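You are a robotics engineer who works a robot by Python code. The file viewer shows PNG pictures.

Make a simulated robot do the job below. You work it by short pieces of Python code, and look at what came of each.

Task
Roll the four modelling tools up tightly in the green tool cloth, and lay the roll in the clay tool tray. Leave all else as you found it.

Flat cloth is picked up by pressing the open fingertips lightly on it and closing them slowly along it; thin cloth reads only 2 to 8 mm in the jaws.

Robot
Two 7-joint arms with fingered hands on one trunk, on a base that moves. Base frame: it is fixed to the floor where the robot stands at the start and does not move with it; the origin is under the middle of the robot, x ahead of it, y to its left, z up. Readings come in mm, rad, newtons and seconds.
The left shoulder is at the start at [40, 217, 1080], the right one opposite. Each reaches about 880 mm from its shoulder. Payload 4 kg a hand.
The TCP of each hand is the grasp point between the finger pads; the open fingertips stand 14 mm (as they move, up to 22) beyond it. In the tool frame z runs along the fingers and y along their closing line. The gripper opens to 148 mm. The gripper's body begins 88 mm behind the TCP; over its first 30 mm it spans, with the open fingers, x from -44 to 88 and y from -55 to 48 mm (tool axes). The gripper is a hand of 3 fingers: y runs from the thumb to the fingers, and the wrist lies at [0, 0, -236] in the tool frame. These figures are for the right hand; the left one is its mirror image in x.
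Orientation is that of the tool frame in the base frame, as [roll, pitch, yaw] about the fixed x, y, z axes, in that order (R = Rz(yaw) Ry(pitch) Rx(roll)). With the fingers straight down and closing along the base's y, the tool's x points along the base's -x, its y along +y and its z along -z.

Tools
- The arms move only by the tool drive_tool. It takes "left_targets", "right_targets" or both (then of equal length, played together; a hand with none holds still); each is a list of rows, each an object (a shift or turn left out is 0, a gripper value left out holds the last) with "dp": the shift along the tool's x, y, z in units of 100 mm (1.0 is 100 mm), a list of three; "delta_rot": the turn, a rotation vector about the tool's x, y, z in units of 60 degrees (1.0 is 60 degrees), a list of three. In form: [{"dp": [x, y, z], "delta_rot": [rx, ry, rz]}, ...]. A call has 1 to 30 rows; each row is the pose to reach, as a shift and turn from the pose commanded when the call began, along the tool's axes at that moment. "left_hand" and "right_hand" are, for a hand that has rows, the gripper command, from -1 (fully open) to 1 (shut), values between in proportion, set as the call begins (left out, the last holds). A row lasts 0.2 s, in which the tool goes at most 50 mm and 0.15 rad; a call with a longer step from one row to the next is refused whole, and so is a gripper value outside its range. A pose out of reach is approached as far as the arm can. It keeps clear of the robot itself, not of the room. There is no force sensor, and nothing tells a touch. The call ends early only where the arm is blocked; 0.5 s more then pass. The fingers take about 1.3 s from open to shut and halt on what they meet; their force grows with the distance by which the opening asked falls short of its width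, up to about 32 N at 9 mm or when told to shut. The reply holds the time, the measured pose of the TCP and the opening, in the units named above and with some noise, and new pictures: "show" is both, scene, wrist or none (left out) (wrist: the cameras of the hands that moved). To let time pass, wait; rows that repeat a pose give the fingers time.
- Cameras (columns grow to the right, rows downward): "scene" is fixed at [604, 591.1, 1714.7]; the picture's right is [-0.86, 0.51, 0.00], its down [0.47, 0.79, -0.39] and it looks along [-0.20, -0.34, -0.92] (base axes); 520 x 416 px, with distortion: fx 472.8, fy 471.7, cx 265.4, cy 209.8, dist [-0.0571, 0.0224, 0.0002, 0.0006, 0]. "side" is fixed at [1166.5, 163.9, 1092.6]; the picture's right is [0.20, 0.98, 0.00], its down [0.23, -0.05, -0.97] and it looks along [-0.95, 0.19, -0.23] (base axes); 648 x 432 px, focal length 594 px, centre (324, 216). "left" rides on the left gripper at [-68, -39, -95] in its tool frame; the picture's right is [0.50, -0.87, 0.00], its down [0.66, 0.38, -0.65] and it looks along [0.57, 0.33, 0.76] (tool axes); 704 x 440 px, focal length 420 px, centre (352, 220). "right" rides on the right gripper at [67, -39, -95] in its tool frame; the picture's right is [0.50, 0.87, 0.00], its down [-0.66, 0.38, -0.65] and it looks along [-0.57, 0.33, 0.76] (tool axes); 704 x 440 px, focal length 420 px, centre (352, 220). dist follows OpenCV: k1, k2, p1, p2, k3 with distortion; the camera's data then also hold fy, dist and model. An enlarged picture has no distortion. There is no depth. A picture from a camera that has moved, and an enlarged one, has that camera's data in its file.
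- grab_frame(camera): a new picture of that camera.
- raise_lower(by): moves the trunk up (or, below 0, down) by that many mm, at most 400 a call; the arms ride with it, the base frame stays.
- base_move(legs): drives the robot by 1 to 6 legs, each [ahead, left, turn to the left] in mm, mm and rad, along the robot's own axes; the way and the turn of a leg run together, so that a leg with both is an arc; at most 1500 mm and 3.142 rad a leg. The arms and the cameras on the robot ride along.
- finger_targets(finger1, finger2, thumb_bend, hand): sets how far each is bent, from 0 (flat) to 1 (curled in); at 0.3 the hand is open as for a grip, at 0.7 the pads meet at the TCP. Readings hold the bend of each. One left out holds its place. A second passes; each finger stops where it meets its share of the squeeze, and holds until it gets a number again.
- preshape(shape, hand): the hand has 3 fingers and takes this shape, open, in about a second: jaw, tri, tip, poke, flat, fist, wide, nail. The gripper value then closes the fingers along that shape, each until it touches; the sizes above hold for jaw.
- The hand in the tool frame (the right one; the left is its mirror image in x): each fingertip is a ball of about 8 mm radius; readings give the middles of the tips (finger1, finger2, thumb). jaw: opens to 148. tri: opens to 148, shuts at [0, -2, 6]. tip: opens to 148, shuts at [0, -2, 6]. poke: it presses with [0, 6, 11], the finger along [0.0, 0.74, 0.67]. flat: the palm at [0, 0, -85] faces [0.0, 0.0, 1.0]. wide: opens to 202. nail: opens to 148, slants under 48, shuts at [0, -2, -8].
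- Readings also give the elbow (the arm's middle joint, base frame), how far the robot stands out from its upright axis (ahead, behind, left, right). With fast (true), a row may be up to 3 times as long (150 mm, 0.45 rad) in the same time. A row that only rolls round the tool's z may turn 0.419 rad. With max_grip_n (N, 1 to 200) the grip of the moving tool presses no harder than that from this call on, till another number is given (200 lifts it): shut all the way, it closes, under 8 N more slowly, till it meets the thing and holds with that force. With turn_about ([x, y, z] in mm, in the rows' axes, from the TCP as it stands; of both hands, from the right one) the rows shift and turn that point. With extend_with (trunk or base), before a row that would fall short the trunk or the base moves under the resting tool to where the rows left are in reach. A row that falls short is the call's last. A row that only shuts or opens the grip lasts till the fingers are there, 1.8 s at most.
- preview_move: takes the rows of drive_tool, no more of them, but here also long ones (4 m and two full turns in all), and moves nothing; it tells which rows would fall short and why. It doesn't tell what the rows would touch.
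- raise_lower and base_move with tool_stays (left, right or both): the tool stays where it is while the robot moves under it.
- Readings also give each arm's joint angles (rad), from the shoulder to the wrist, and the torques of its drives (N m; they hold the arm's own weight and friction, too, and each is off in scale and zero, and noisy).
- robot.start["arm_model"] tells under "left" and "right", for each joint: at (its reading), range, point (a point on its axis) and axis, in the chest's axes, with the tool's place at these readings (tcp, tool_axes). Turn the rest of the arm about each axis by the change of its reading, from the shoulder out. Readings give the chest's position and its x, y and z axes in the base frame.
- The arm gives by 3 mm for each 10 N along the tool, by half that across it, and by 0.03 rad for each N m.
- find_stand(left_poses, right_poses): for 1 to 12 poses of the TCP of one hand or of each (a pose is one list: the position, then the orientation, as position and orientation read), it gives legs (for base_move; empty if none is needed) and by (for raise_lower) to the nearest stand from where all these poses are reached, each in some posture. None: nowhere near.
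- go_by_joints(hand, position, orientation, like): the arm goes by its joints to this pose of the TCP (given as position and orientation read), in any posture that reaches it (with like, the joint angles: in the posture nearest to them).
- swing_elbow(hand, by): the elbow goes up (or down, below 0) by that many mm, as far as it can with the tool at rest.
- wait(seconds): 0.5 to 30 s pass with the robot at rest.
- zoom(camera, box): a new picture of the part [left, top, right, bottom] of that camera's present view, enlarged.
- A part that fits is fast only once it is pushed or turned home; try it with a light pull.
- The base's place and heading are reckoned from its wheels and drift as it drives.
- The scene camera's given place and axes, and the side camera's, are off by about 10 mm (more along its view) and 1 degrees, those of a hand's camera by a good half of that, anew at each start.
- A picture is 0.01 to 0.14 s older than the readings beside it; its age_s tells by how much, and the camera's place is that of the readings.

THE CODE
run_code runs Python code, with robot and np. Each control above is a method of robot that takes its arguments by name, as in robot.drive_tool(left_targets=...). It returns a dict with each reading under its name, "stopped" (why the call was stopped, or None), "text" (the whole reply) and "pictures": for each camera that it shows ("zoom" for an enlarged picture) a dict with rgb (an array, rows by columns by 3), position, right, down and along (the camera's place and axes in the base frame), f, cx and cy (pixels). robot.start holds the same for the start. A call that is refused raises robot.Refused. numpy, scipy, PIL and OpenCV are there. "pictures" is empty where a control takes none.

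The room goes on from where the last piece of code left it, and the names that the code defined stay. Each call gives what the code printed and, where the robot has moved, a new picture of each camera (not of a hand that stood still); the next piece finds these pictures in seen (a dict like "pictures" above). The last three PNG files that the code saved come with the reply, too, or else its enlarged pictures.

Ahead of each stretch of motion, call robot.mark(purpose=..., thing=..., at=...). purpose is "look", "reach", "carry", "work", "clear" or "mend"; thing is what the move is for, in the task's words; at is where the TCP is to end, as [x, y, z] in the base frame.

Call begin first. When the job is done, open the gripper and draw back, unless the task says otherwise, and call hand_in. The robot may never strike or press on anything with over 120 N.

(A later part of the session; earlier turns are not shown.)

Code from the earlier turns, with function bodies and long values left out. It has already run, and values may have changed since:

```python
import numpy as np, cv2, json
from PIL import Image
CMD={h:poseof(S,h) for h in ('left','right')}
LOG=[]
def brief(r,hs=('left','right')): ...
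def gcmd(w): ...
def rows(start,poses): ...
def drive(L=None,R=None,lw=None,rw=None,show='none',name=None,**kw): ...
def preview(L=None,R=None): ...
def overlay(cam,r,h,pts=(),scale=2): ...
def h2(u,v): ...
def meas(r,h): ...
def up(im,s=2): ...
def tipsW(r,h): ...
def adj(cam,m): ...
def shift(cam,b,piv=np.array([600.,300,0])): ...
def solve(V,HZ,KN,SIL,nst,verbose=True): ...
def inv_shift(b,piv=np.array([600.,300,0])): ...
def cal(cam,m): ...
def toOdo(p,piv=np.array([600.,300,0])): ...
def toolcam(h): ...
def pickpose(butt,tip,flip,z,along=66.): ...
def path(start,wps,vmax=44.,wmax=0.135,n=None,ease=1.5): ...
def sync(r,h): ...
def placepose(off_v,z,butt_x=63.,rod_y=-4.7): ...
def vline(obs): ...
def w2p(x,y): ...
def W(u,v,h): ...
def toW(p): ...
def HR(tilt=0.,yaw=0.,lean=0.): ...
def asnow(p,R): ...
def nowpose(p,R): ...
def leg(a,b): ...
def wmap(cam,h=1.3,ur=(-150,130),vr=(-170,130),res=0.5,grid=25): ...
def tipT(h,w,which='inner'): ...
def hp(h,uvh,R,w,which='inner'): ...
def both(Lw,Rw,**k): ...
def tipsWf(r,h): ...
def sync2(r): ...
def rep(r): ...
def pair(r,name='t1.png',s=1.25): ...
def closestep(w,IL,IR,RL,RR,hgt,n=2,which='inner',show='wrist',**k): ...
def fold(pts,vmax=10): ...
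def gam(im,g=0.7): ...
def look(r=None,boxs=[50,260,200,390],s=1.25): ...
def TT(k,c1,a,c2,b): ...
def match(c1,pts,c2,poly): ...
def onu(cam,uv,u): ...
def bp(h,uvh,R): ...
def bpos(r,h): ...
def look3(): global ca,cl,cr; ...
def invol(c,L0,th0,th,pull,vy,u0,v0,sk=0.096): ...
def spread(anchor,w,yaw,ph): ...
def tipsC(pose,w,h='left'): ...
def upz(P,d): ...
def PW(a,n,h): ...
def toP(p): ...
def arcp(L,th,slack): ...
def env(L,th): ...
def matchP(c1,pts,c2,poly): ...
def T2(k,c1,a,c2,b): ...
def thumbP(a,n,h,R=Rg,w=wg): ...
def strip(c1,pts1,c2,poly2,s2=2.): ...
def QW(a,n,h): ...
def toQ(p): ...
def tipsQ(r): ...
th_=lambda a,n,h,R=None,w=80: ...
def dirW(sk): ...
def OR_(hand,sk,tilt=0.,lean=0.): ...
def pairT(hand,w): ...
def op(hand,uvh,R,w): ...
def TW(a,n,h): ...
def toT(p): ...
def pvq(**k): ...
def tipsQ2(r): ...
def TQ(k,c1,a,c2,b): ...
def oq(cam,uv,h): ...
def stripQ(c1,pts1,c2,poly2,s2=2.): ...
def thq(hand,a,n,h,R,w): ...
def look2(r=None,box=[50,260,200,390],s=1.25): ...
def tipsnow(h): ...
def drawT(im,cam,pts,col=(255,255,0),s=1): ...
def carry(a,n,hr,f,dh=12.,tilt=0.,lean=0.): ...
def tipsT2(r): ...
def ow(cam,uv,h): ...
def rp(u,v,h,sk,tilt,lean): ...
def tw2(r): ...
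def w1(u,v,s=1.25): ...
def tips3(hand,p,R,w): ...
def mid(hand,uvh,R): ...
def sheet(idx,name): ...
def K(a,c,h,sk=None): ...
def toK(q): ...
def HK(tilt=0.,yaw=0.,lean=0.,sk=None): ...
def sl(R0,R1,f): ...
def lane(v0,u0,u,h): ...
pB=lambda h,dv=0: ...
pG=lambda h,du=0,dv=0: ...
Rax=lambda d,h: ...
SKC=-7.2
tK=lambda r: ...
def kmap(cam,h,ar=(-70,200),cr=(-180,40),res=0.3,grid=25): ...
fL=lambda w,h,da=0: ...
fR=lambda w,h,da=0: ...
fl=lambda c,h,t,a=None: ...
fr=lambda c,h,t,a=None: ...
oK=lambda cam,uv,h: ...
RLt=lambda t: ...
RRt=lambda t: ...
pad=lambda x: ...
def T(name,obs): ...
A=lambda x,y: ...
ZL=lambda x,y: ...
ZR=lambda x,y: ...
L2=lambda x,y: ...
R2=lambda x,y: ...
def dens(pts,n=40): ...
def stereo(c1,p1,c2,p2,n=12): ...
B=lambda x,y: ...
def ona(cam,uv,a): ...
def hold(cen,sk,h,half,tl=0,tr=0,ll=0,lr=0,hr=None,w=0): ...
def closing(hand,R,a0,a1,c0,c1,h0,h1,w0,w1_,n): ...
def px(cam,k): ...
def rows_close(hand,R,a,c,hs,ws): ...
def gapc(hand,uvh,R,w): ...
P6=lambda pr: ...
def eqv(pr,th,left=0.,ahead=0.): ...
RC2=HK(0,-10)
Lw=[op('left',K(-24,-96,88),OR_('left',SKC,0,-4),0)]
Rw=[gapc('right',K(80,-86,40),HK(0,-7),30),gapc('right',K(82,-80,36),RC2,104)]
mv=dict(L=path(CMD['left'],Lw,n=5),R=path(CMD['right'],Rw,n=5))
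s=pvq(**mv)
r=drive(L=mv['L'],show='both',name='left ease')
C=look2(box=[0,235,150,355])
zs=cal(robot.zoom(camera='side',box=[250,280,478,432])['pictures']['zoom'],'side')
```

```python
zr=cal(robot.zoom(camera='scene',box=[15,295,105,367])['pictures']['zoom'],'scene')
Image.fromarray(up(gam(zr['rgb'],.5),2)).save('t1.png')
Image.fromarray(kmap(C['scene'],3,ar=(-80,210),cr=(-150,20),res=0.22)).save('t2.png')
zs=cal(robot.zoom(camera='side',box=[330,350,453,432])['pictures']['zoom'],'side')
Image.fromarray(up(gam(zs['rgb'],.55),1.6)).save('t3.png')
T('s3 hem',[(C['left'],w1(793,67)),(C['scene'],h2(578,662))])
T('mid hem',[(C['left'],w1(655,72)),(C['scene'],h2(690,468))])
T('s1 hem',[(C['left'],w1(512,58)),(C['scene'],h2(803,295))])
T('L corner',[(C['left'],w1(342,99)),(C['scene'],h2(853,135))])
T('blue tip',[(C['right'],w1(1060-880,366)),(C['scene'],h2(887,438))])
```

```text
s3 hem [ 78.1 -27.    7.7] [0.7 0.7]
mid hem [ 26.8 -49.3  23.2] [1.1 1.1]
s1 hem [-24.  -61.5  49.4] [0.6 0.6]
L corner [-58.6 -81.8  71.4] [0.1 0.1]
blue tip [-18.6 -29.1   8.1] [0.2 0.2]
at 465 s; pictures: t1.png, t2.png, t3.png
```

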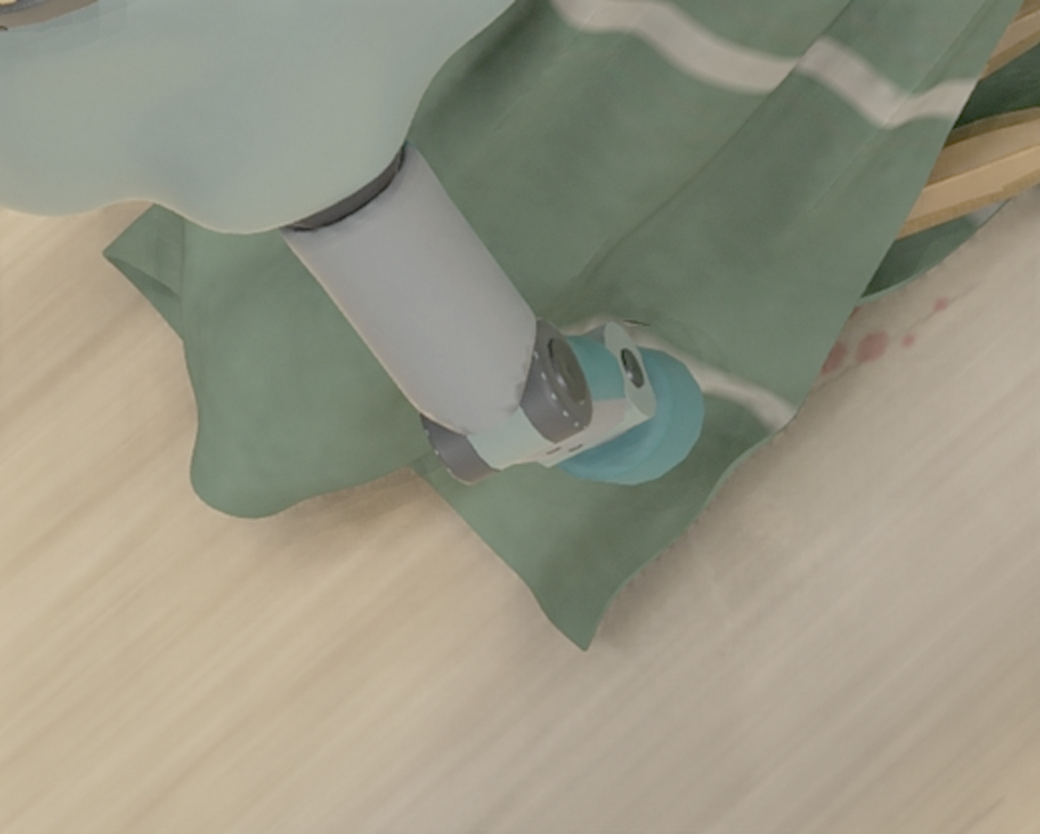

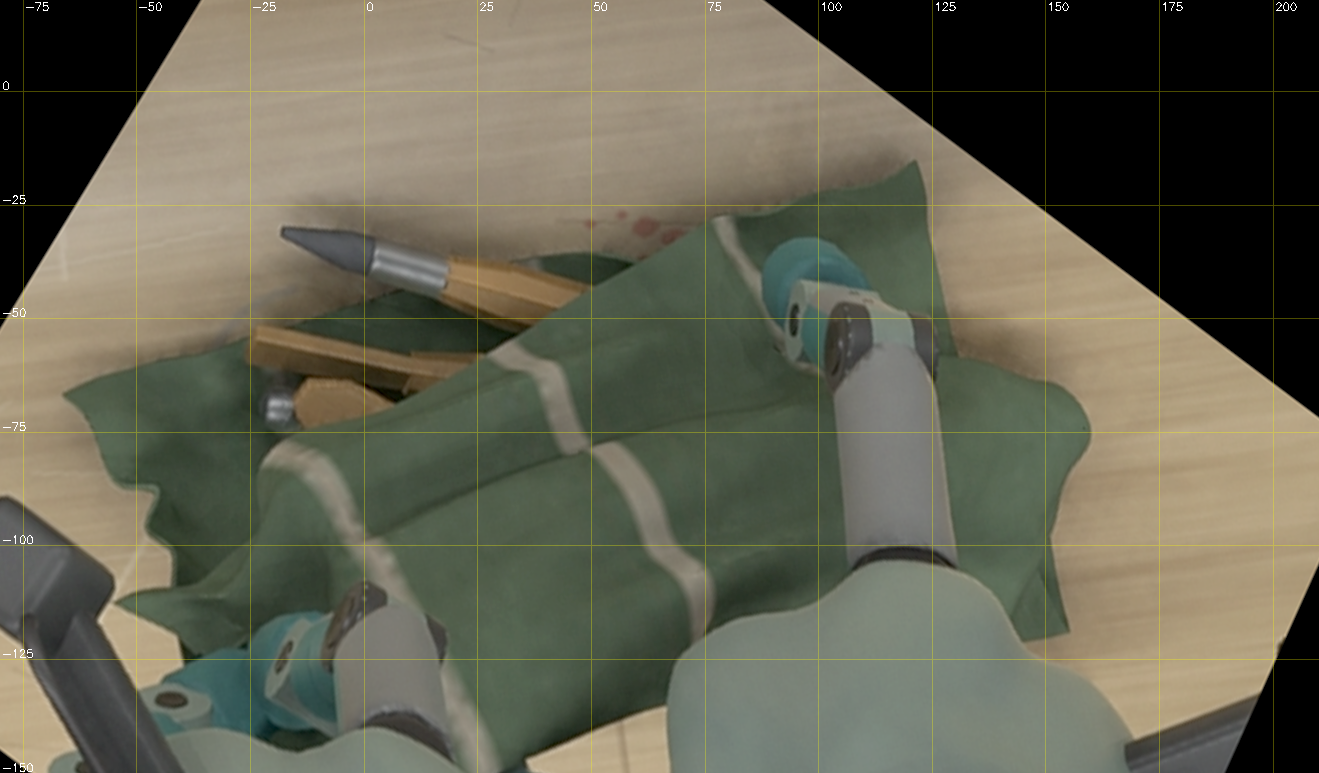

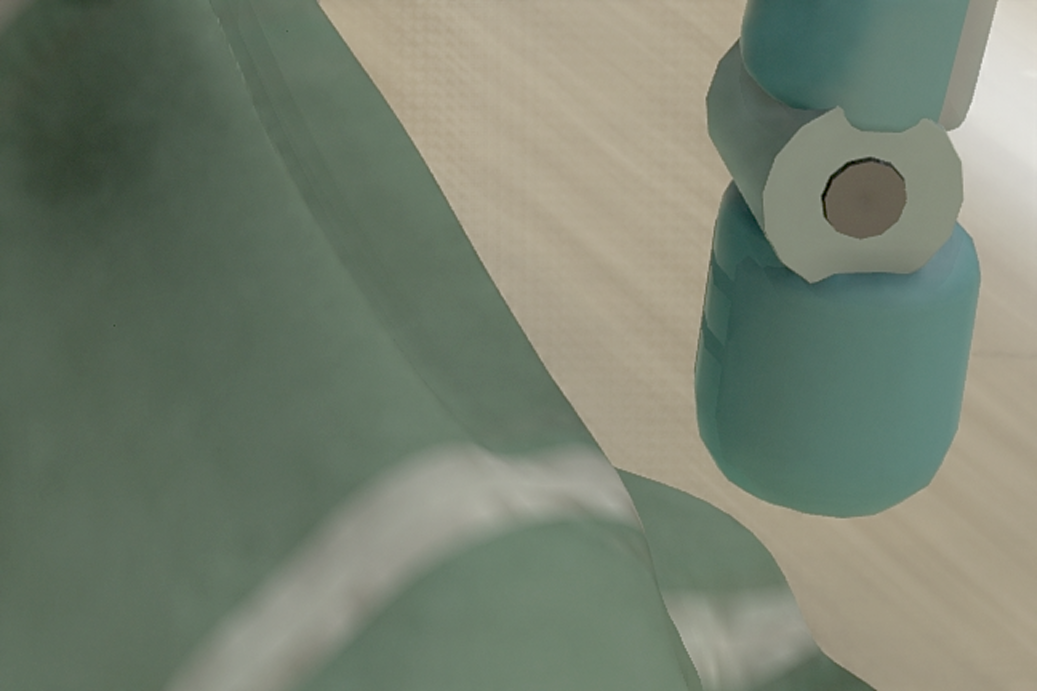

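```python
RH=HK(10,18)
tgt=lambda h,w=34: hp('right',K(76,-37,h),RH,w,'inner')
print([toK(t).round(1).tolist() for t in tips3('right',*tgt(8.5),34)])
m1=path(CMD['right'],[gapc('right',K(112,-82,52),HK(2,-4),104),gapc('right',K(122,-62,74),HK(5,5),104)],vmax=30.,ease=1.0)
m2=path(m1[-1],[tgt(42),tgt(18)+(16.,),tgt(9.0)+(6.,)],vmax=30.)
s=pvq(R=m1+m2); print(s,len(m1),len(m2))
if s.startswith('every'):
    robot.mark(purpose='mend',thing='right corner of the outer hem of the green tool cloth',at=tgt(9.0)[0].tolist())
    r=drive(R=m1,name='right off bundle')
    r=drive(R=m2,rw=34,show='wrist',name='press outer right corner')
    print(tK(r))
    C=look2(r,box=[0,250,150,370])
```

```text
[[117.2, -23.8, 10.8], [76.0, -37.0, 8.5], [85.0, 4.7, 15.9]]
every row is in reach 4 8
{'left': [[-31.9, -98.7, 85.2], [-20.2, -109.2, 86.1], [-24.1, -92.6, 86.6]], 'right': [[116.9, -21.9, 11.1], [79.3, -34.3, 10.2], [87.0, 6.5, 16.7]]}
at 469 s; pictures: scene, right, side, t1.png, t2.png
```

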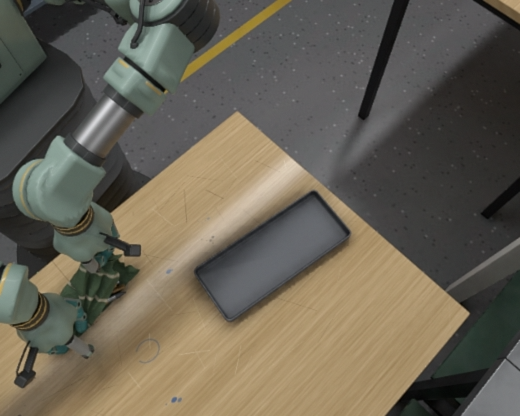

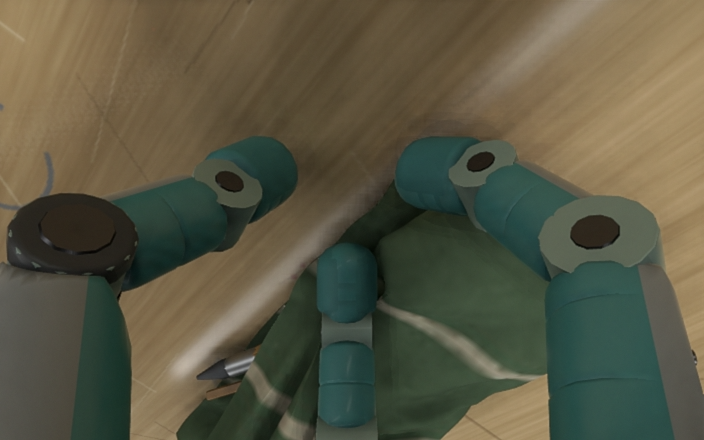

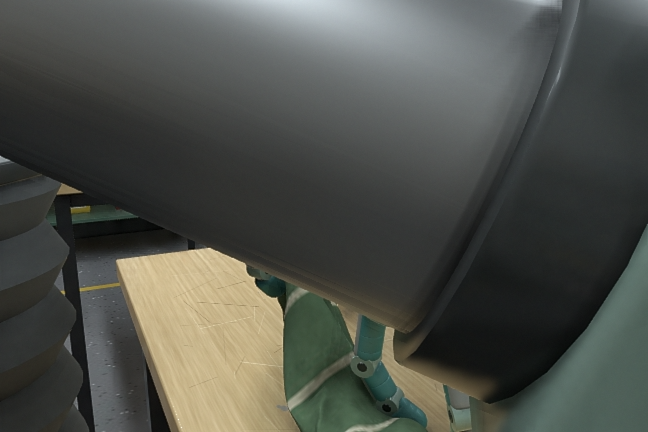

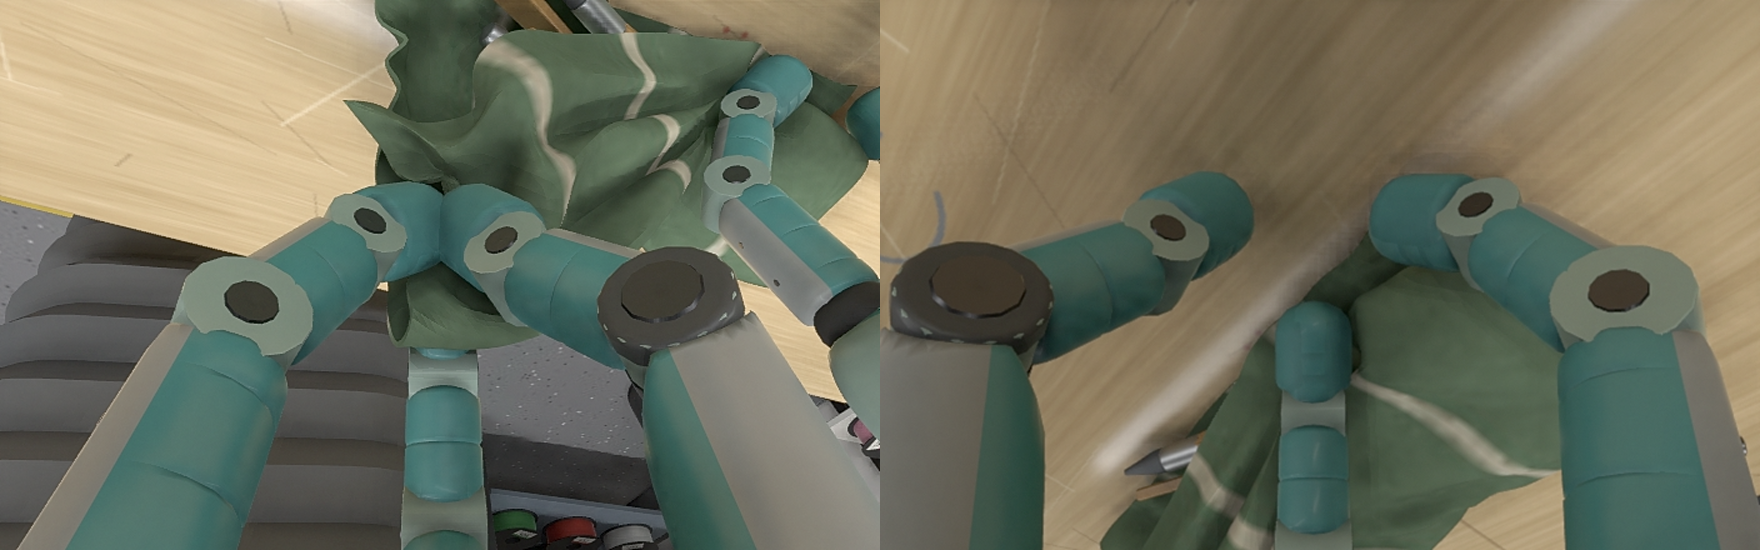

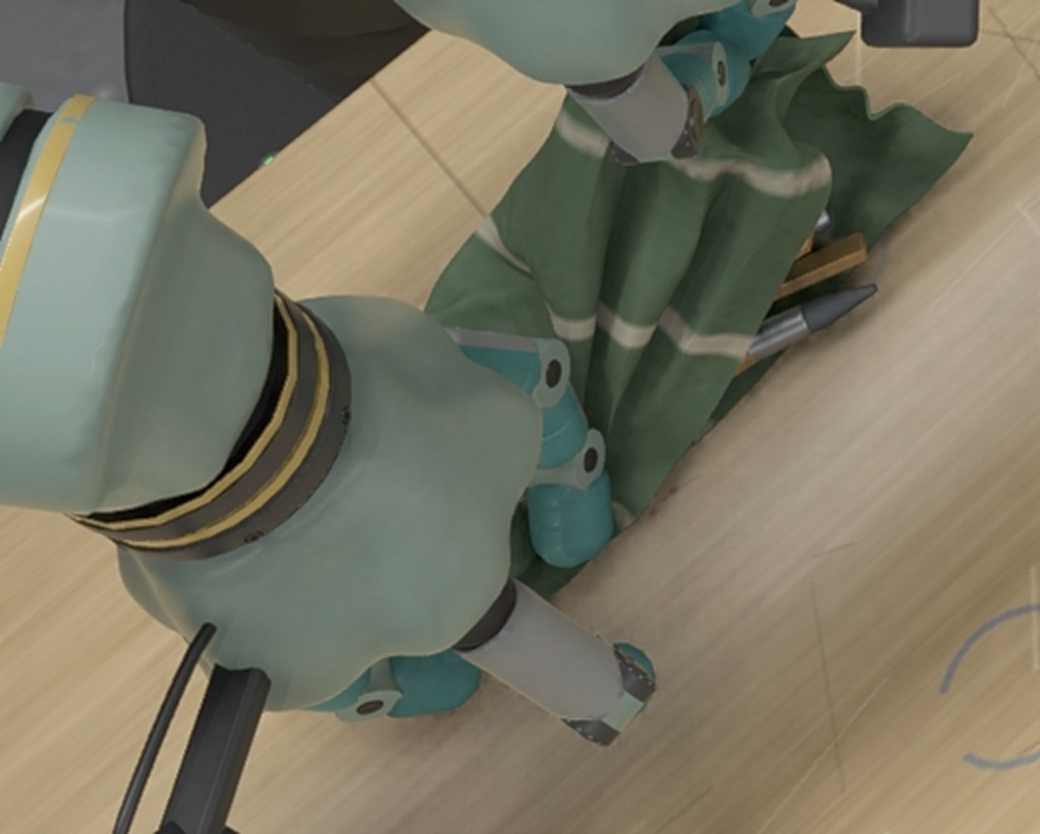

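```python
wr=cal(robot.zoom(camera='right',box=[280,120,520,300])['pictures']['zoom'],'right')
im=up(gam(wr['rgb'],.45),1.6).copy()
for k in ((116.9,-21.9,1.5),(79.3,-34.3,1.5),(121,-15,2),(100,-22,2),(100,-30,2)):
    p=px(wr,k); cv2.circle(im,p,4,(255,0,0),-1); cv2.putText(im,f'{k[0]:.0f},{k[1]:.0f}',(p[0]+4,p[1]-4),0,0.5,(255,0,0),1)
Image.fromarray(im).save('t1.png')
wl=cal(robot.zoom(camera='left',box=[540,10,704,160])['pictures']['zoom'],'left')
im=up(gam(wl['rgb'],.5),1.6).copy()
for k in ((116.9,-21.9,1.5),(79.3,-34.3,1.5),(121,-15,2),(100,-22,2),(100,-30,2)):
    p=px(wl,k); cv2.circle(im,p,4,(255,0,0),-1); cv2.putText(im,f'{k[0]:.0f},{k[1]:.0f}',(p[0]+4,p[1]-4),0,0.5,(255,0,0),1)
Image.fromarray(im).save('t2.png')
```

```text
at 469 s; pictures: t1.png, t2.png
```

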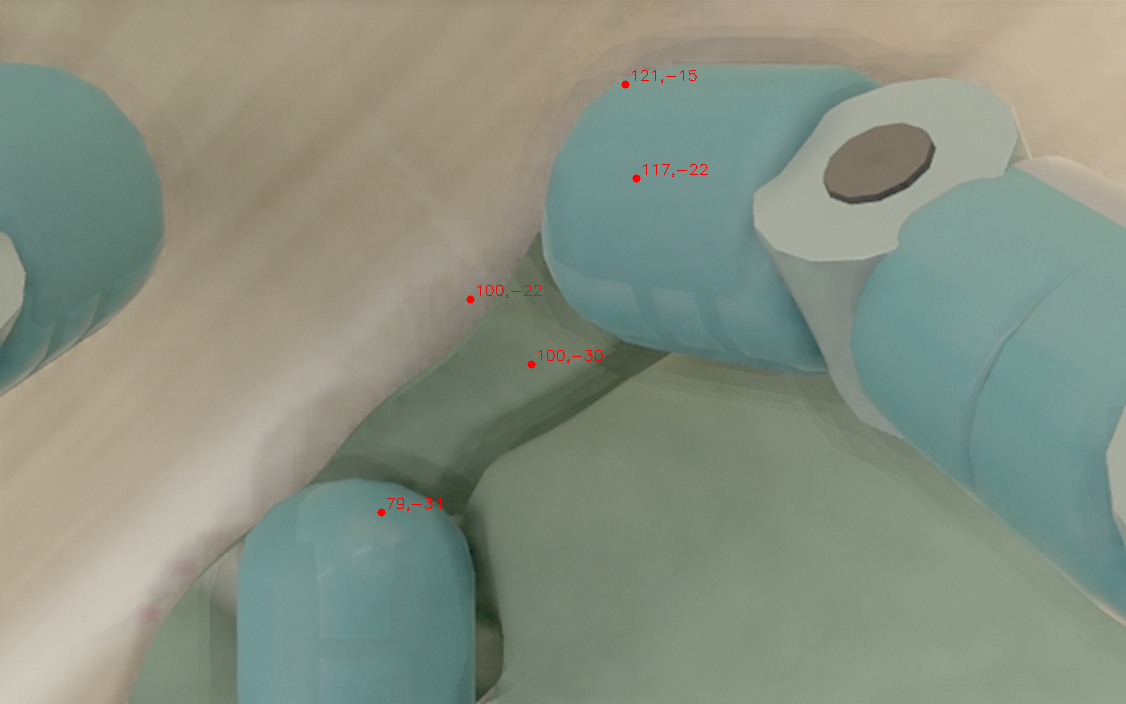

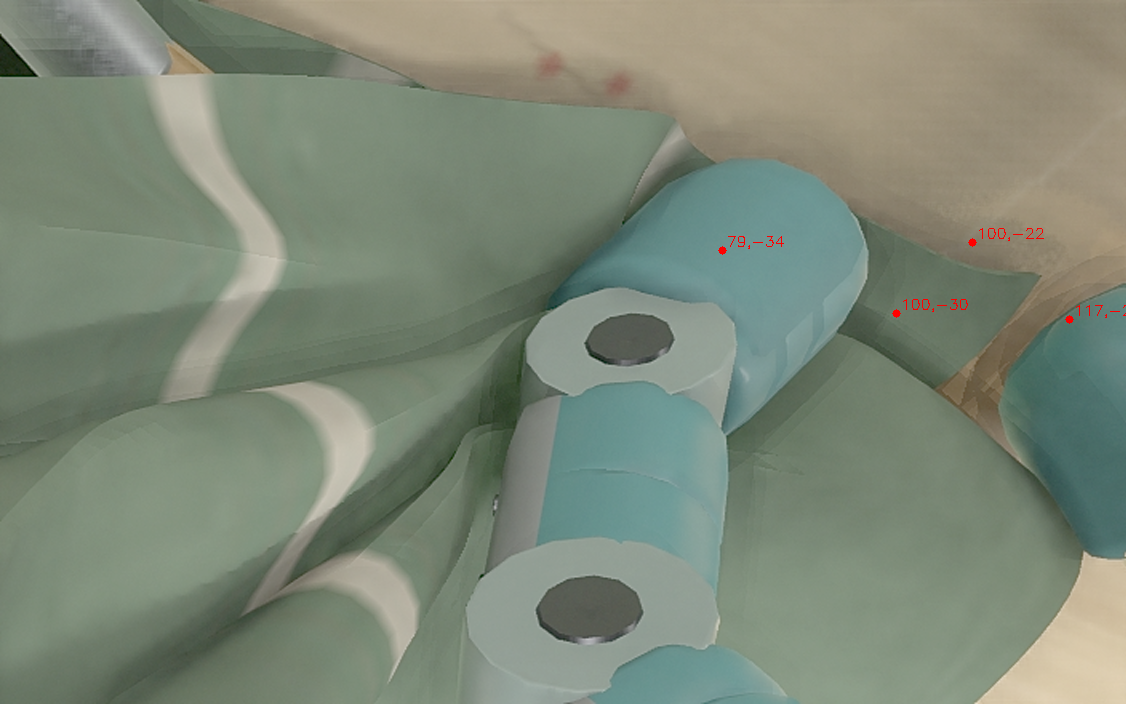

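```python
def tg(h,w,a=72.5,c=-39.5): return hp('right',K(a,c,h),RH,w,'inner')
print([toK(t).round(1).tolist() for t in tips3('right',*tg(8.5,23),23)])
r=drive(R=[tg(15,30,75,-37),tg(16,23),tg(12,23),tg(8.6,23)],rw=23,max_grip_n=200,show='wrist',name='press outer right corner 2')
print(tK(r))
wl=cal(robot.zoom(camera='left',box=[540,10,704,160])['pictures']['zoom'],'left')
Image.fromarray(up(gam(wl['rgb'],.5),1.4)).save('t2.png')
wr=cal(robot.zoom(camera='right',box=[280,120,520,300])['pictures']['zoom'],'right')
Image.fromarray(up(gam(wr['rgb'],.45),1.4)).save('t1.png')
```

```text
[[104.6, -29.2, 10.3], [72.5, -39.5, 8.5], [79.5, -7.0, 14.2]]
{'left': [[-31.9, -98.8, 85.2], [-20.2, -109.3, 86.1], [-24.1, -92.7, 86.6]], 'right': [[106.0, -28.3, 12.1], [73.9, -37.3, 11.3], [79.9, -6.7, 16.0]]}
at 470 s; pictures: scene, right, side, t2.png, t1.png
```

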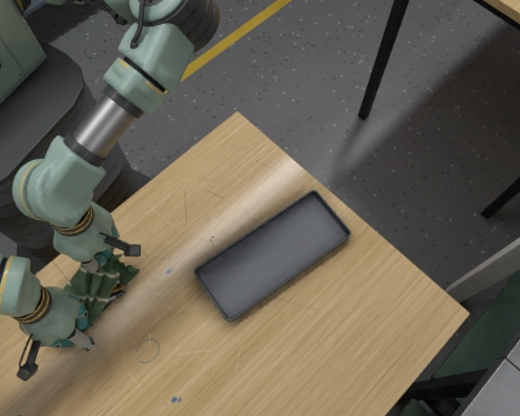

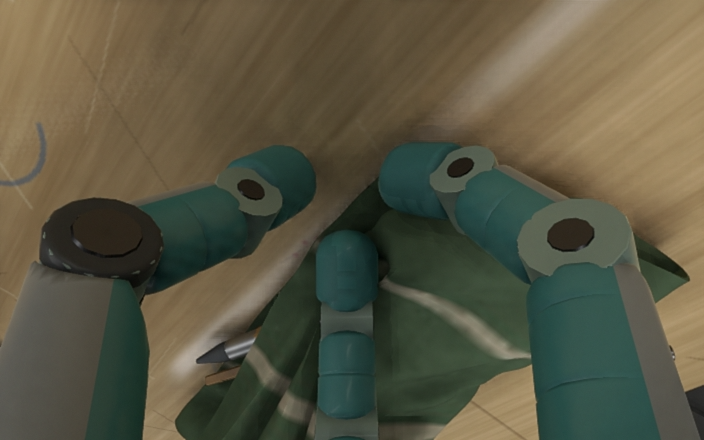

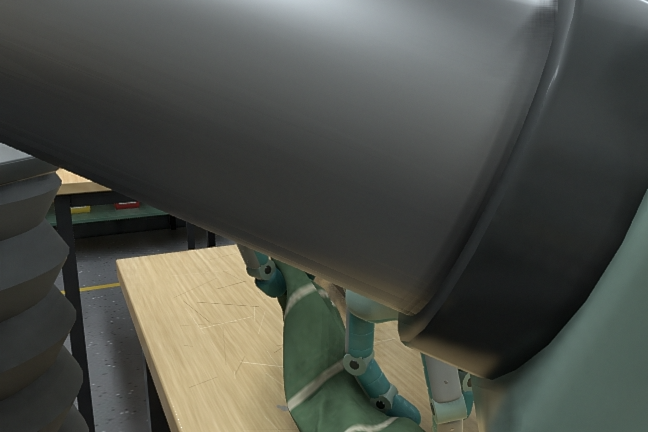

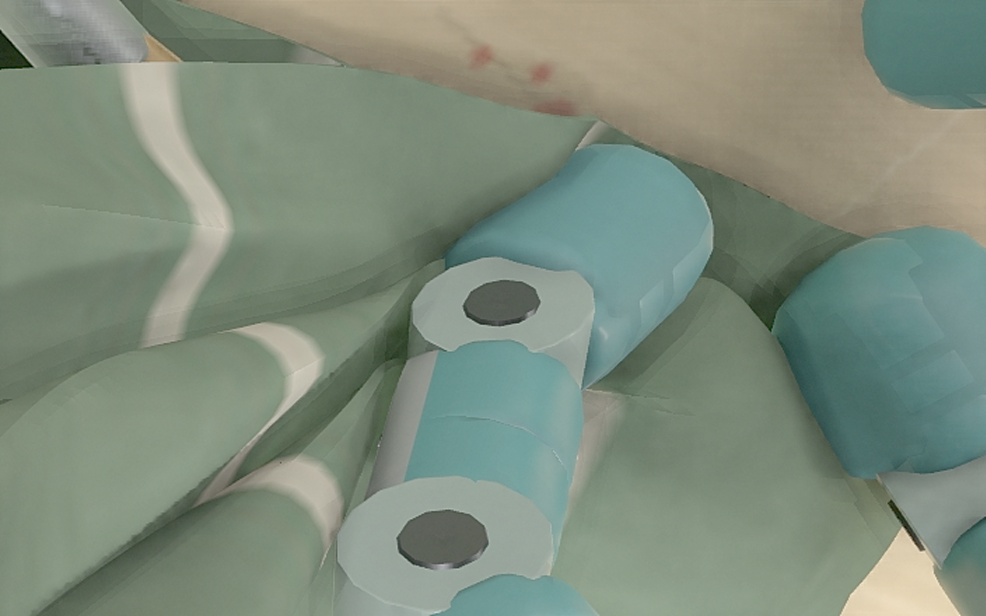

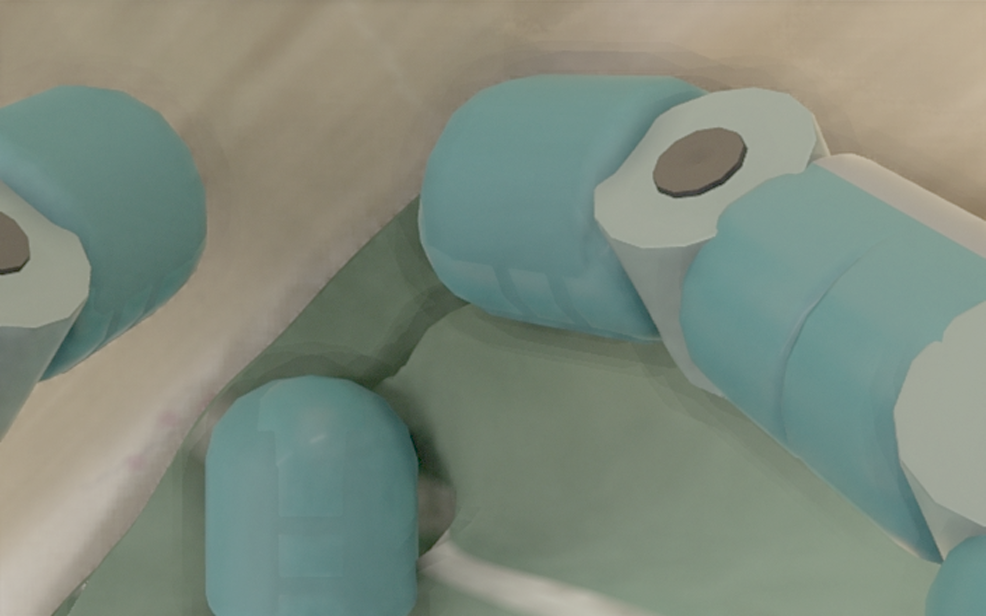

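```python
RH2=HK(10,18,3)
p0=hp('right',K(89,-34,8.3),RH2,23,'pair'); p1=hp('right',K(88.5,-30.5,8.3),RH2,0,'pair'); p2=hp('right',K(88.5,-30.5,11.3),RH2,0,'pair')
rowsR=[p0]+path(p0,[p1],n=4,ease=0.01)+[p1]
r=drive(R=rowsR,rw=0,max_grip_n=4,name='close outer right corner')
print(tK(r),r['right_grip_width'],r['right_bend'])
up1=mid('right',K(100,-40,48),HK(8,12))
r=drive(R=[p2]+path(p2,[up1],n=5),rw=0,max_grip_n=12,show='wrist',name='lift outer right corner')
print(tK(r),r['right_grip_width'],r['right_bend'])
C=look2(r,box=[0,240,150,360])
```

```text
{'left': [[-32.1, -98.9, 85.1], [-20.4, -109.3, 86.0], [-24.3, -92.8, 86.5]], 'right': [[96.0, -27.3, 10.9], [82.2, -32.2, 11.6], [85.8, -21.2, 12.2]]} 0.2 [0.7, 0.7, 0.7]
{'left': [[-31.9, -98.7, 85.1], [-20.2, -109.2, 86.0], [-24.1, -92.6, 86.5]], 'right': [[108.8, -39.5, 45.7], [94.1, -43.2, 45.2], [99.9, -32.6, 46.9]]} 0.2 [0.7, 0.7, 0.7]
at 474 s; pictures: scene, right, side, t1.png, t2.png
```

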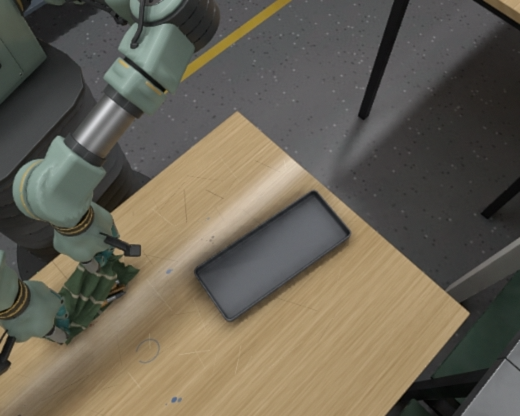

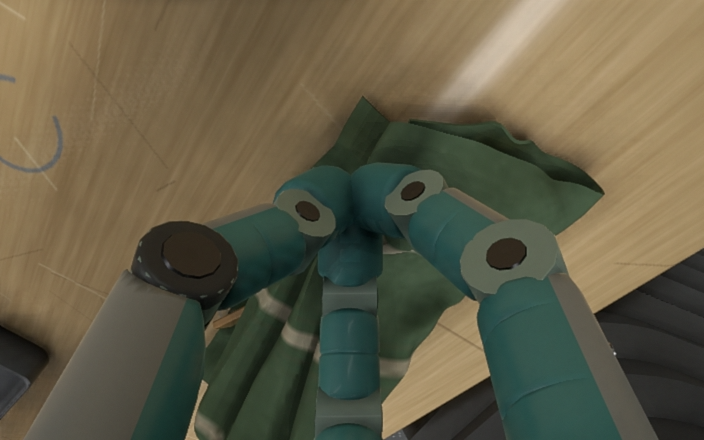

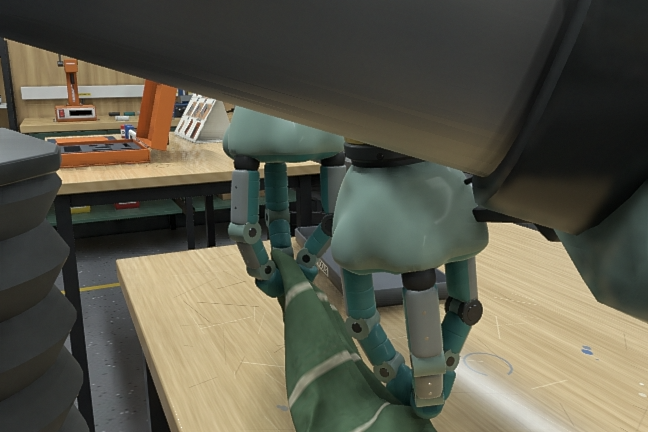

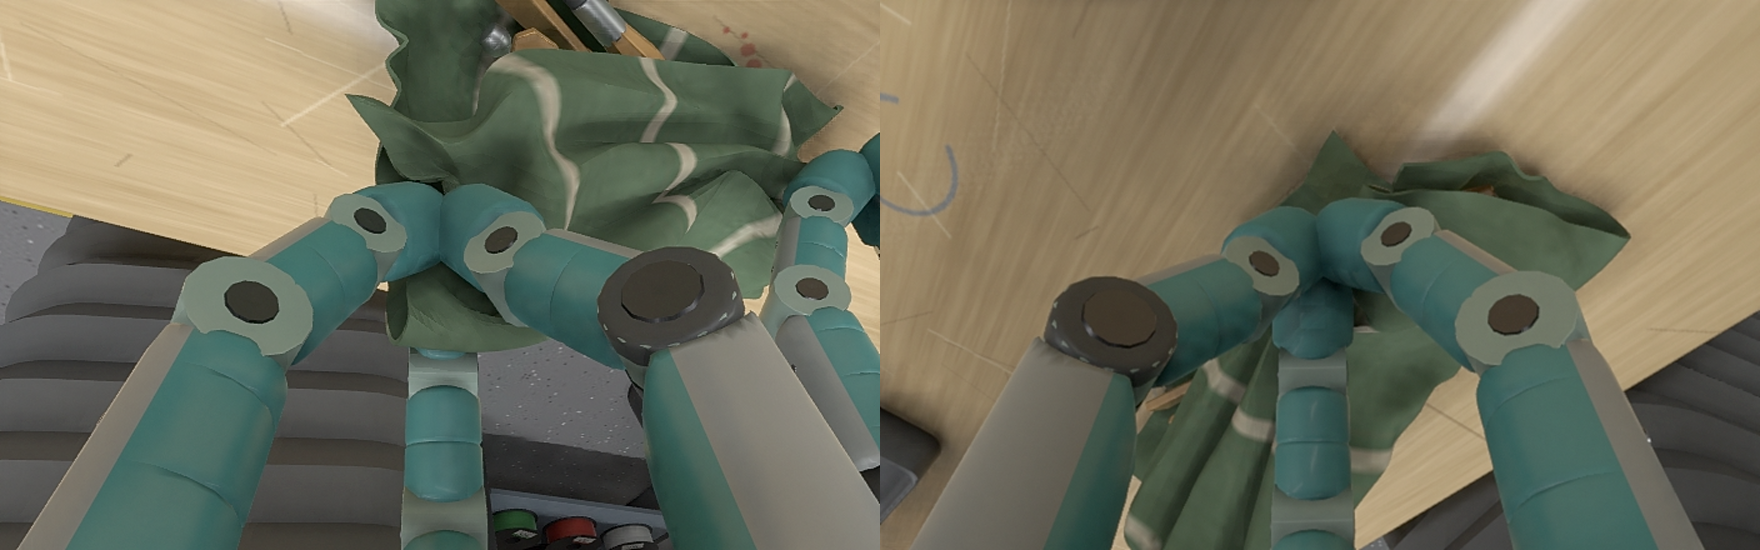

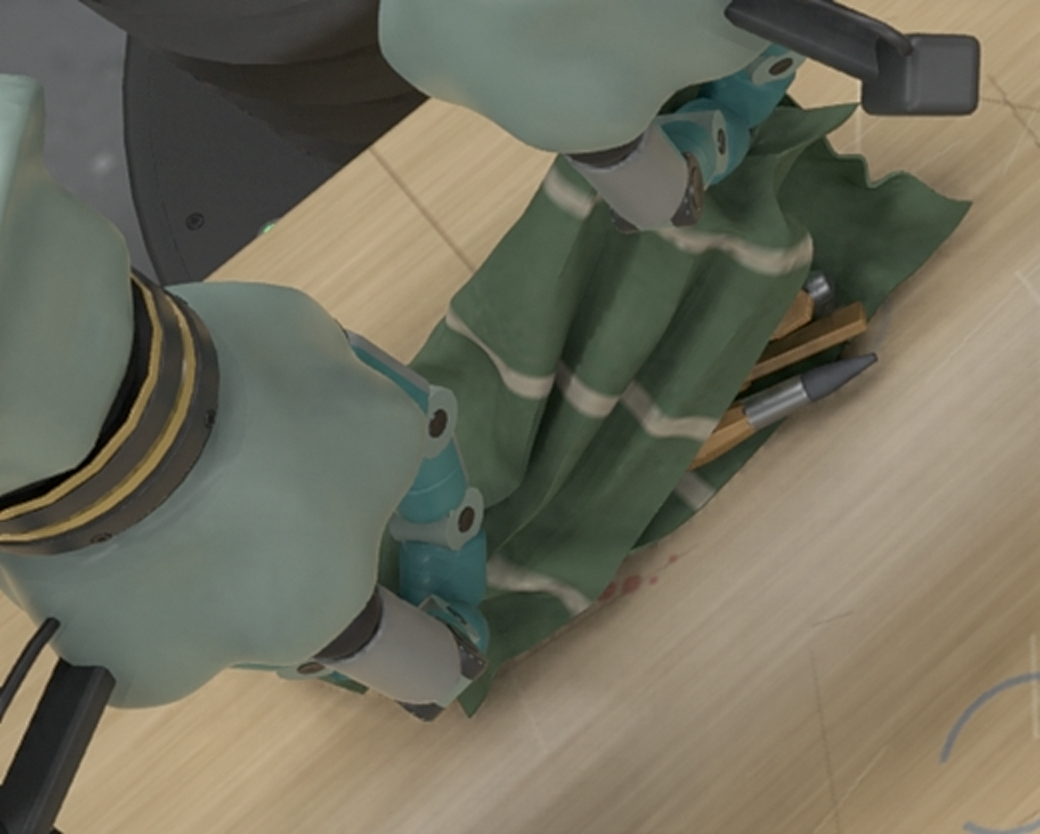

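```python
wl=cal(robot.zoom(camera='left',box=[440,10,704,240])['pictures']['zoom'],'left')
Image.fromarray(up(gam(wl['rgb'],.5),1.6)).save('t1.png')
zr=cal(robot.zoom(camera='scene',box=[45,280,125,344])['pictures']['zoom'],'scene')
Image.fromarray(up(gam(zr['rgb'],.5),2)).save('t2.png')
wr=cal(robot.zoom(camera='right',box=[300,80,640,290])['pictures']['zoom'],'right')
Image.fromarray(up(gam(wr['rgb'],.45),1.6)).save('t3.png')
```

```text
at 477 s; pictures: t1.png, t2.png, t3.png
```

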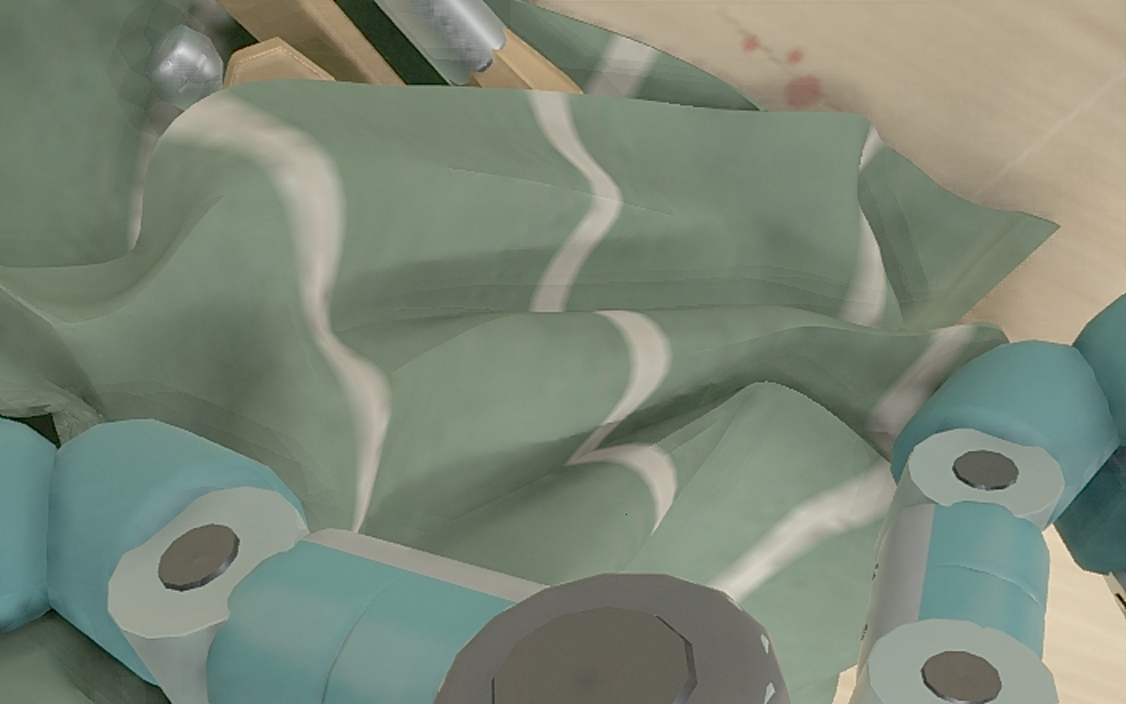

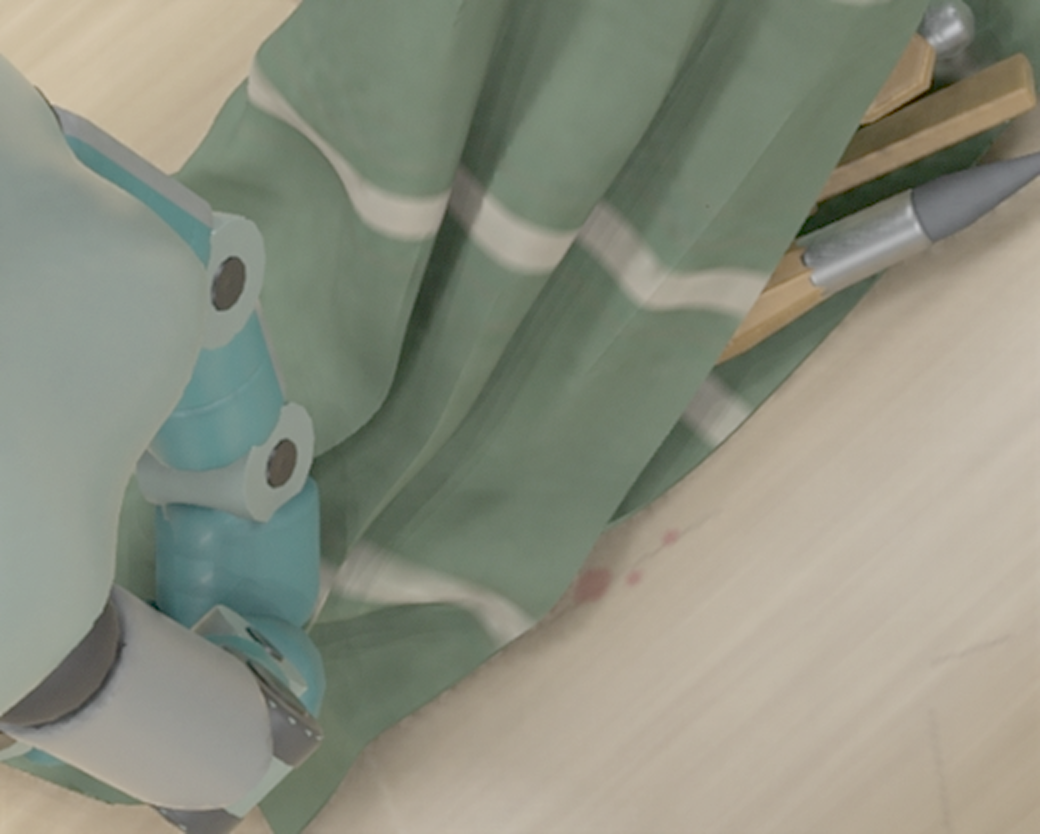

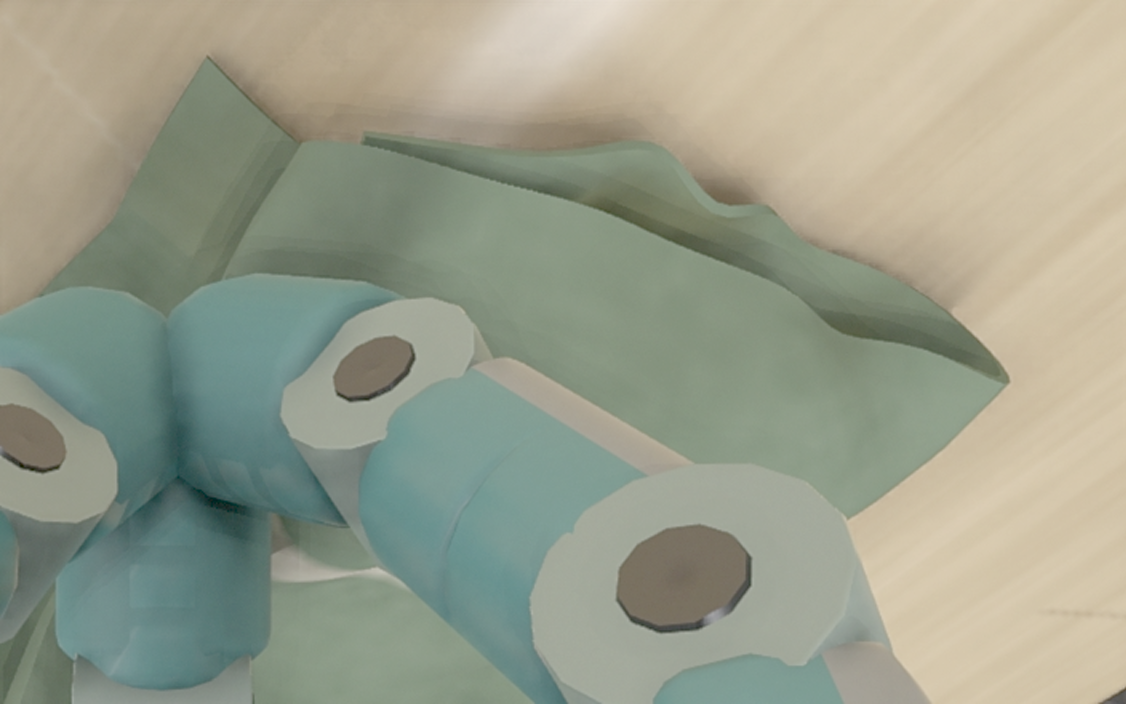

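```python
zs=cal(robot.zoom(camera='side',box=[300,340,438,432])['pictures']['zoom'],'side')
Image.fromarray(up(gam(zs['rgb'],.55),1.6)).save('t1.png')
print('crest2'); stereo(wl,[B(620,312),B(720,307),B(800,310),B(880,330),B(950,330),B(1000,335)],zr,[A(650,110),A(570,240),A(480,380),A(420,470),A(360,540),A(325,590),A(305,640)],n=8)
print('crest3'); stereo(wl,[B(620,447),B(700,415),B(765,383),B(830,415),B(880,460)],zr,[A(470,100),A(440,220),A(405,330),A(385,400),A(350,440),A(320,455)],n=6)
T('corner',[(wl,B(1058,226)),(wr,B(208,57)),(zr,A(290,845))])
T('s3 hem',[(wl,B(872,135)),(zr,A(518,632))])
T('side edge fold',[(wl,B(1000,335)),(wr,B(300,143))])
print('far fold',[oK(wr,B(365,135),h) for h in (5,15,25)],[oK(wr,B(650,145),h) for h in (5,15)],[oK(wr,B(1008,380),h) for h in (5,15)])
```

```text
crest2
   [ 31.1 -59.5  46.2] 0.0
   [ 39.9 -56.9  42.2] 0.0
   [ 49.7 -54.2  37.7] 0.0
   [ 54.5 -50.8  39.6] 0.0
   [ 49.5 -47.   52.6] 0.0
   [ 44.8 -43.8  64. ] 0.0
   [ 51.5 -41.1  62.7] 0.0
   [ 52.8 -38.4  66.9] 0.0
crest3
   [ 44.5 -72.8  47.7] 0.0
   [ 51.5 -68.   44.2] 0.0
   [ 59.4 -63.2  39.4] 0.0
   [ 62.4 -58.5  41.8] 0.0
   [ 56.9 -55.3  56.7] 0.0
   [ 49.1 -53.4  72.4] 0.0
corner [114.3 -25.    1.8] [1.1 0.3 1.4]
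s3 hem [ 73.7 -30.3   4.8] [0.8 0.8]
side edge fold [116.6 -39.6   8.7] [1.8 1.8]
far fold [[121.0, -43.1, 5.0], [123.6, -40.2, 15.0], [126.2, -37.3, 25.0]] [[141.7, -65.5, 5.0], [142.9, -61.1, 15.0]] [[152.9, -117.1, 5.0], [153.3, -109.1, 15.0]]
at 479 s; pictures: t1.png
```

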